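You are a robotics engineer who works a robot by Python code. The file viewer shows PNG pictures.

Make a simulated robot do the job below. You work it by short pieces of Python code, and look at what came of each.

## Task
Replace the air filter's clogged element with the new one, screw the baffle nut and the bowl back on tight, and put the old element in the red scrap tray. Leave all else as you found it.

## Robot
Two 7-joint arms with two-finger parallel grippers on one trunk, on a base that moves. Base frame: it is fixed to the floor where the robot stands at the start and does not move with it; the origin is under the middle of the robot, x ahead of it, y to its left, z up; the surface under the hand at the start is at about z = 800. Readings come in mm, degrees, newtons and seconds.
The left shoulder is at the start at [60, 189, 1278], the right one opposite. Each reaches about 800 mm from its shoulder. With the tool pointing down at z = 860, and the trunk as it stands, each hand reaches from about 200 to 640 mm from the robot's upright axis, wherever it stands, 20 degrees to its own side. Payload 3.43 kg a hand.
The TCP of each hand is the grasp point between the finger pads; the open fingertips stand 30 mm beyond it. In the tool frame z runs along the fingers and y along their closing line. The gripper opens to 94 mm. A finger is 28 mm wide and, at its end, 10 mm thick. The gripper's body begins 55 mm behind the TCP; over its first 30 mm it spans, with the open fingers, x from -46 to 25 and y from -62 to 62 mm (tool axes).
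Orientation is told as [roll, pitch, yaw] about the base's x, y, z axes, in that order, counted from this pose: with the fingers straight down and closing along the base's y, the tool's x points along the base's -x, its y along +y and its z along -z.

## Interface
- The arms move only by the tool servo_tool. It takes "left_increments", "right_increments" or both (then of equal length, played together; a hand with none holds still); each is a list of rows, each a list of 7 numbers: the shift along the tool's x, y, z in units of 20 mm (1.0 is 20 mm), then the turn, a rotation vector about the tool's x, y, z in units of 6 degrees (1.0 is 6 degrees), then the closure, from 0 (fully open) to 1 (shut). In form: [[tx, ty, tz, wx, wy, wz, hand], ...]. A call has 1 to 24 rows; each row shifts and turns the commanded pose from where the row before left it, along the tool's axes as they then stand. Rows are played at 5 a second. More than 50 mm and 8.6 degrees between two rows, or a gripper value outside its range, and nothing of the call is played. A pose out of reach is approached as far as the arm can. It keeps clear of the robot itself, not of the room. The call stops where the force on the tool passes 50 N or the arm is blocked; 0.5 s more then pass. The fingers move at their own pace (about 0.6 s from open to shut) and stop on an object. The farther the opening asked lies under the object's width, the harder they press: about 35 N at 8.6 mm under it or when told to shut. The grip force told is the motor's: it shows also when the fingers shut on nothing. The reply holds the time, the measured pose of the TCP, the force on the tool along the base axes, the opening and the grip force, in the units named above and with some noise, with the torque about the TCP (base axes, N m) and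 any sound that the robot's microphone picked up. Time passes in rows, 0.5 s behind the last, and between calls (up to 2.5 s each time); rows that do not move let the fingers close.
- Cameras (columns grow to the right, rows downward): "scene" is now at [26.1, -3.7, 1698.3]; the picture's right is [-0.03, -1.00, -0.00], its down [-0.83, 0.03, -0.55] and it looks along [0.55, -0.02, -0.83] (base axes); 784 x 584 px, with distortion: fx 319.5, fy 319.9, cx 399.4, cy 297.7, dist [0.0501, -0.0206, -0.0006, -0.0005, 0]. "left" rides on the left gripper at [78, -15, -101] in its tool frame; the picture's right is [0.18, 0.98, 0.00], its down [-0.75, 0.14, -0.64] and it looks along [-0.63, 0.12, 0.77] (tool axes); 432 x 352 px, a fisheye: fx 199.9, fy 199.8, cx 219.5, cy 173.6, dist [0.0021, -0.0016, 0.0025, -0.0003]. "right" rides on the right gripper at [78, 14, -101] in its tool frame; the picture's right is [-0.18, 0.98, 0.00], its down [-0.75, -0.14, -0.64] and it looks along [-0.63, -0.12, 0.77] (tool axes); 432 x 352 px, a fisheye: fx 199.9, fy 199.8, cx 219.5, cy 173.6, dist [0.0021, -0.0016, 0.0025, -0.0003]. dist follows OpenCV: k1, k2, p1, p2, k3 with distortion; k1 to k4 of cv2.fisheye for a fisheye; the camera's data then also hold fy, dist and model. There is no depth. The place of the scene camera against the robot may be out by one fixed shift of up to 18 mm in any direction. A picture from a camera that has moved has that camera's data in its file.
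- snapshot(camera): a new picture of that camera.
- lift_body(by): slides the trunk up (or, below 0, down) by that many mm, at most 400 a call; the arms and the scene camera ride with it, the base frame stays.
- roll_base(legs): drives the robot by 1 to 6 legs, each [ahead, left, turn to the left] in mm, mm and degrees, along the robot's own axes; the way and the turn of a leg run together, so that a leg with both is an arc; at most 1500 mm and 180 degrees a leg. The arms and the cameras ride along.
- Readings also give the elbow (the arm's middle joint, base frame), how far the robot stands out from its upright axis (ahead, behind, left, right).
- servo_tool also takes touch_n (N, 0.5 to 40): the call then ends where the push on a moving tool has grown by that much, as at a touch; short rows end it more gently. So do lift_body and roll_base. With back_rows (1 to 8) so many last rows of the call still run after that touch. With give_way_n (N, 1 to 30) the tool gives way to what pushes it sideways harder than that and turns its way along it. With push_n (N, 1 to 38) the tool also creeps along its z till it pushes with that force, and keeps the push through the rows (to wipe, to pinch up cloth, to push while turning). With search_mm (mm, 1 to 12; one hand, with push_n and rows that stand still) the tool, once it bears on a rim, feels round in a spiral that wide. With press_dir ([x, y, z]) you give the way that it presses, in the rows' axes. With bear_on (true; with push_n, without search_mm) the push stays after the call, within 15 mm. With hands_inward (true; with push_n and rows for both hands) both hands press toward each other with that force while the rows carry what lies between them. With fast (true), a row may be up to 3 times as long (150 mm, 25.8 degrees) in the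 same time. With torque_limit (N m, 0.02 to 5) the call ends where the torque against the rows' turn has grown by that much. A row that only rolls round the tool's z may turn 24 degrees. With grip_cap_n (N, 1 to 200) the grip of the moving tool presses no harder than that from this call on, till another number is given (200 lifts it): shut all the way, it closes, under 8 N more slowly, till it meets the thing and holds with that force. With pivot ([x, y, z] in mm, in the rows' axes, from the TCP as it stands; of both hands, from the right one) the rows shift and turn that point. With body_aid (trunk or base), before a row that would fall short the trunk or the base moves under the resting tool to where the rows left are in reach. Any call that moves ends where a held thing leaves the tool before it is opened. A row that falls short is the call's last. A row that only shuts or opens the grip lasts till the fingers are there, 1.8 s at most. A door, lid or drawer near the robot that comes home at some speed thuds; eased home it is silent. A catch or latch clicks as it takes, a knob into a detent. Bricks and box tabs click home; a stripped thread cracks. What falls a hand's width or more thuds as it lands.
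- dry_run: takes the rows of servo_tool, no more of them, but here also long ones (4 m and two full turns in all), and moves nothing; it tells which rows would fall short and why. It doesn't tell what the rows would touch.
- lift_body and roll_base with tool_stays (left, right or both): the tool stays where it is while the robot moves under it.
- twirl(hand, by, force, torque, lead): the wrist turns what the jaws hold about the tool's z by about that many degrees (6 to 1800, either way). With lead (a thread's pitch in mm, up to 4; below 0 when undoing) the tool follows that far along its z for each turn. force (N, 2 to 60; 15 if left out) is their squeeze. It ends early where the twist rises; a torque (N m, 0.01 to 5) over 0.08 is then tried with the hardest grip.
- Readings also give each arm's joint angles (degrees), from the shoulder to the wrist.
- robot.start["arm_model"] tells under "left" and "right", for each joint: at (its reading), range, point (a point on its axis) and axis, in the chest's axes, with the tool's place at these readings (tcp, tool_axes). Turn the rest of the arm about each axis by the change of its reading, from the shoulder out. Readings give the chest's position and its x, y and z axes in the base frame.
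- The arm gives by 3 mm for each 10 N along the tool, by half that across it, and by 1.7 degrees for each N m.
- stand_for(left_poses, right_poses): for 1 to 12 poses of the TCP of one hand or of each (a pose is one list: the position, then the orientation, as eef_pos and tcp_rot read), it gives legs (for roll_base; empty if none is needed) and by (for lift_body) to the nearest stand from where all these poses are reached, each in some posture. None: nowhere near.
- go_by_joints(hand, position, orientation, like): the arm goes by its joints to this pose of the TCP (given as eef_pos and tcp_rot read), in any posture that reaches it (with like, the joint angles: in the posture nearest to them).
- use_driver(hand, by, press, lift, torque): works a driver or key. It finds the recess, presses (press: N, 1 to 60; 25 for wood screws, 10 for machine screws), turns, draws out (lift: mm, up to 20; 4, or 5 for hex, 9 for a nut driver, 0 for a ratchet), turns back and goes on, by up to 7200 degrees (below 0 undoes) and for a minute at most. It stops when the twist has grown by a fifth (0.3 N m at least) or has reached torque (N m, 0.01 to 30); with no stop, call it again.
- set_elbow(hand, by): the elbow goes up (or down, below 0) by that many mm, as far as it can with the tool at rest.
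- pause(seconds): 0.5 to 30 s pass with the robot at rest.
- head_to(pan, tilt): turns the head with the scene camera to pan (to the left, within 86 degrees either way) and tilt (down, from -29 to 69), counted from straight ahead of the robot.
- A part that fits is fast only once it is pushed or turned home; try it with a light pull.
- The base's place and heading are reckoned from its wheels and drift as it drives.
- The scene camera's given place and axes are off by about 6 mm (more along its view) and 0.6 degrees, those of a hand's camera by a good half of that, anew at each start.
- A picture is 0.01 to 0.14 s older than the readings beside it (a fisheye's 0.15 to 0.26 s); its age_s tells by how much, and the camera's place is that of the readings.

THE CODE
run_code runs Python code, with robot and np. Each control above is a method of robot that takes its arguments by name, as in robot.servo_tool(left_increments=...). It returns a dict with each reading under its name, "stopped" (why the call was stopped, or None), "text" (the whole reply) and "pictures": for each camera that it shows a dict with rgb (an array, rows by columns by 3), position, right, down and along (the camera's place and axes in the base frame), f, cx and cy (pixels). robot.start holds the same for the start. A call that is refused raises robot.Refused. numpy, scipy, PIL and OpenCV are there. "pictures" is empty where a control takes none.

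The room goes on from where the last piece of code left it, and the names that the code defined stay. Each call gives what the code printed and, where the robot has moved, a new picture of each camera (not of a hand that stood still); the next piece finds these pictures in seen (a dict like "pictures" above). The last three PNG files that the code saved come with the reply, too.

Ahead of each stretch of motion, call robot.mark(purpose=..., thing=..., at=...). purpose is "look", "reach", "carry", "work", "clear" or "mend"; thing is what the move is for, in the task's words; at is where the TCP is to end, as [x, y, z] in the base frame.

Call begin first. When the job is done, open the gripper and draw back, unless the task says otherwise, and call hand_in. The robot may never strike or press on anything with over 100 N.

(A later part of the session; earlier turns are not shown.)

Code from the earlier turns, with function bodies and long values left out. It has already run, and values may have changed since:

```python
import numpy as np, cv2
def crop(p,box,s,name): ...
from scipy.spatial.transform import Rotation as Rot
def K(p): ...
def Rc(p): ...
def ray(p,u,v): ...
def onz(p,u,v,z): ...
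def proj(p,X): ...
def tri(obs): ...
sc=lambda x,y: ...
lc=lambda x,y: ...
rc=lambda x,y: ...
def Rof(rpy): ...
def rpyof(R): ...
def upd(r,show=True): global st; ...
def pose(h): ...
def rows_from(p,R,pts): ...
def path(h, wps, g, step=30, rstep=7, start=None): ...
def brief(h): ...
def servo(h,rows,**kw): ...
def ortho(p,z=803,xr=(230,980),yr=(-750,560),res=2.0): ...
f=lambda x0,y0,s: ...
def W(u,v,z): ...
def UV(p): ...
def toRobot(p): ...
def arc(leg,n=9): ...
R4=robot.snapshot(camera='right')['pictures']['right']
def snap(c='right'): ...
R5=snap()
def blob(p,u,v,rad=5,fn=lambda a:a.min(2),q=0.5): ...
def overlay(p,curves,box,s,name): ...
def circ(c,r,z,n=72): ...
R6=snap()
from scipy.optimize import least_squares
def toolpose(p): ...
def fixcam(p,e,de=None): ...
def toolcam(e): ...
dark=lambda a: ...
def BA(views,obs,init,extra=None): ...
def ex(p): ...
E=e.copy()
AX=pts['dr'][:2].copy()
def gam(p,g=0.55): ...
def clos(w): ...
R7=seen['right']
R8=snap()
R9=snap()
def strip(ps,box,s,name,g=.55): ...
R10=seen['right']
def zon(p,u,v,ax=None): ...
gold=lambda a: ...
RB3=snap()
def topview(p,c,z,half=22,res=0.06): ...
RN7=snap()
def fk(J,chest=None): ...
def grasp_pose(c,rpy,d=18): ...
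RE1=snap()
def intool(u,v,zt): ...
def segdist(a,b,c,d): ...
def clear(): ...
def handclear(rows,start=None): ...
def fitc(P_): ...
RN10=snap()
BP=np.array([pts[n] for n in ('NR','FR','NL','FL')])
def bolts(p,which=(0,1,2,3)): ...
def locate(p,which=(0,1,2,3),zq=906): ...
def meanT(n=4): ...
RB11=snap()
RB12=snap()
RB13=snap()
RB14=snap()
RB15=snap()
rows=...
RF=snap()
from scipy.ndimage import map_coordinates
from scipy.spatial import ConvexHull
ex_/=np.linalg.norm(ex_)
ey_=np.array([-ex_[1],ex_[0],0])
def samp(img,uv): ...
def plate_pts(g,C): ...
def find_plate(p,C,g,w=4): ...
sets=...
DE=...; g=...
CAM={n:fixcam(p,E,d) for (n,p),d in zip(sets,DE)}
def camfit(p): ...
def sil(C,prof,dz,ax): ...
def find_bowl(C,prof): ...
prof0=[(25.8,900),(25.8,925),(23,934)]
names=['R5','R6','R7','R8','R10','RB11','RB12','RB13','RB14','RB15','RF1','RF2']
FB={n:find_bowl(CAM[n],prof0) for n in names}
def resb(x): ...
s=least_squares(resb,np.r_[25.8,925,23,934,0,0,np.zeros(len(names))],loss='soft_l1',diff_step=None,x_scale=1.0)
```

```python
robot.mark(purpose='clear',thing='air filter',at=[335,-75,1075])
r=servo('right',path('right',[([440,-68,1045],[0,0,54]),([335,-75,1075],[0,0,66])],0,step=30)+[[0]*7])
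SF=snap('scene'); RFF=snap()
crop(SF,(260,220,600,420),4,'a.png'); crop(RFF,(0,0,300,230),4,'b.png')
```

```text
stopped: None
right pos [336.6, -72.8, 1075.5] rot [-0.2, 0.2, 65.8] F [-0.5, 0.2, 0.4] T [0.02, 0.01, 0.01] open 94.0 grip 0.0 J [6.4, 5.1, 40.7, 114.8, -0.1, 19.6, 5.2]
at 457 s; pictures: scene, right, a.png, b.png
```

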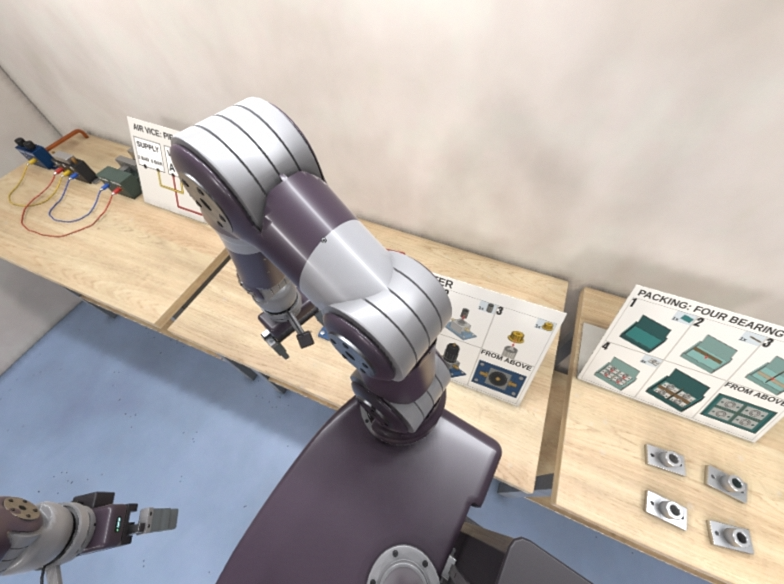

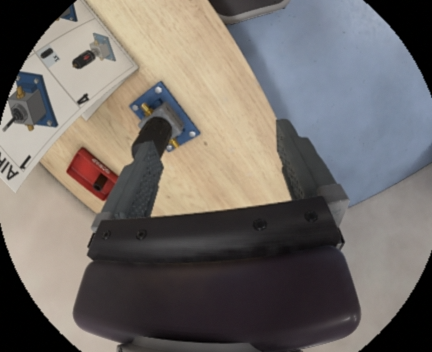

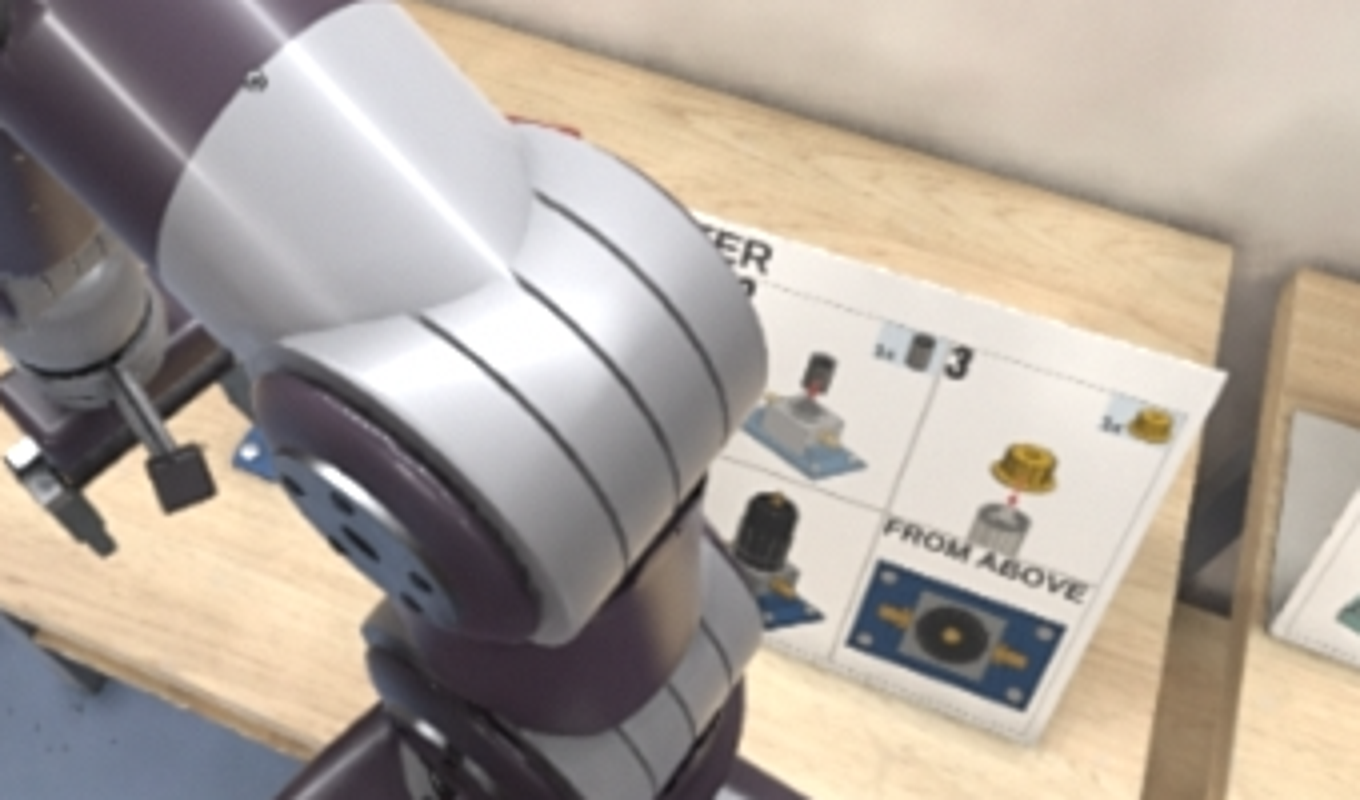

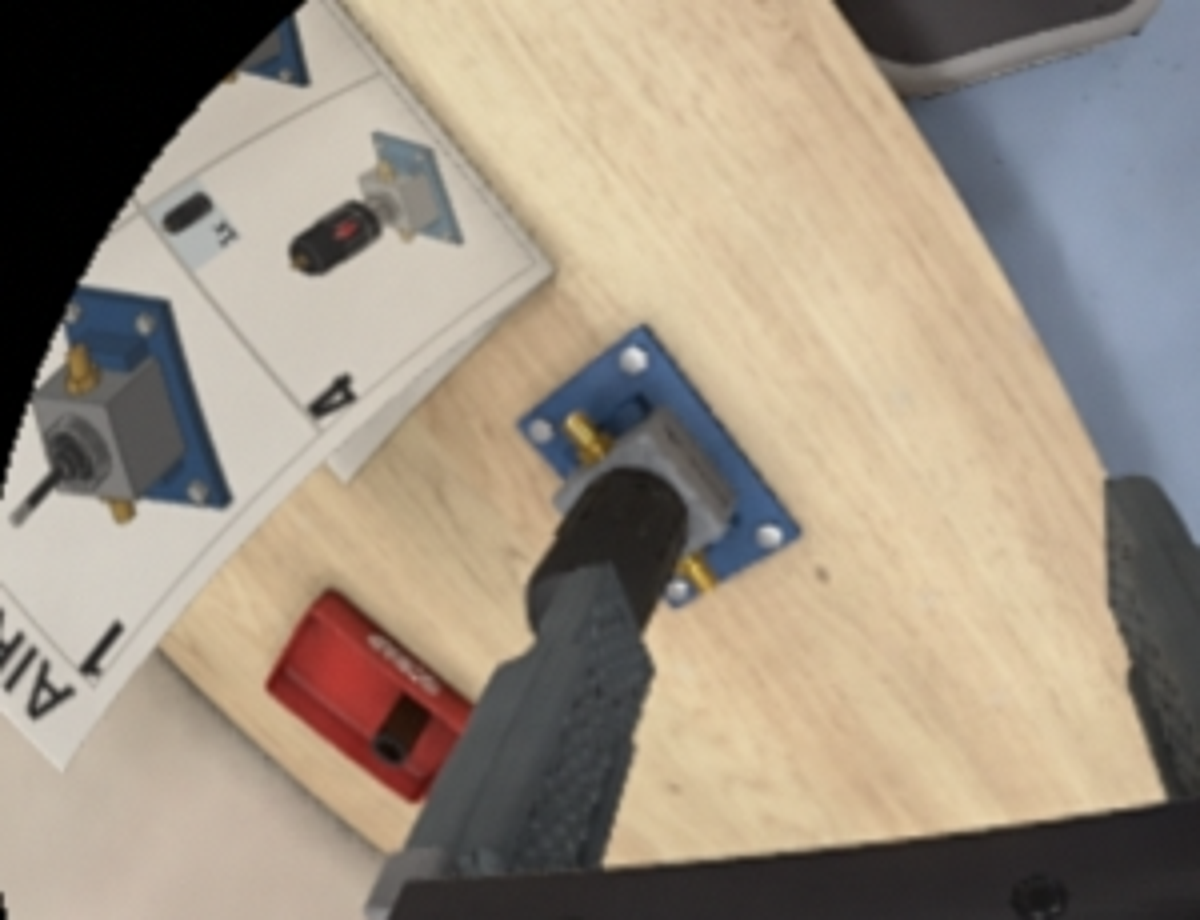

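Request:
hand_in()

```text
Handed in.
```

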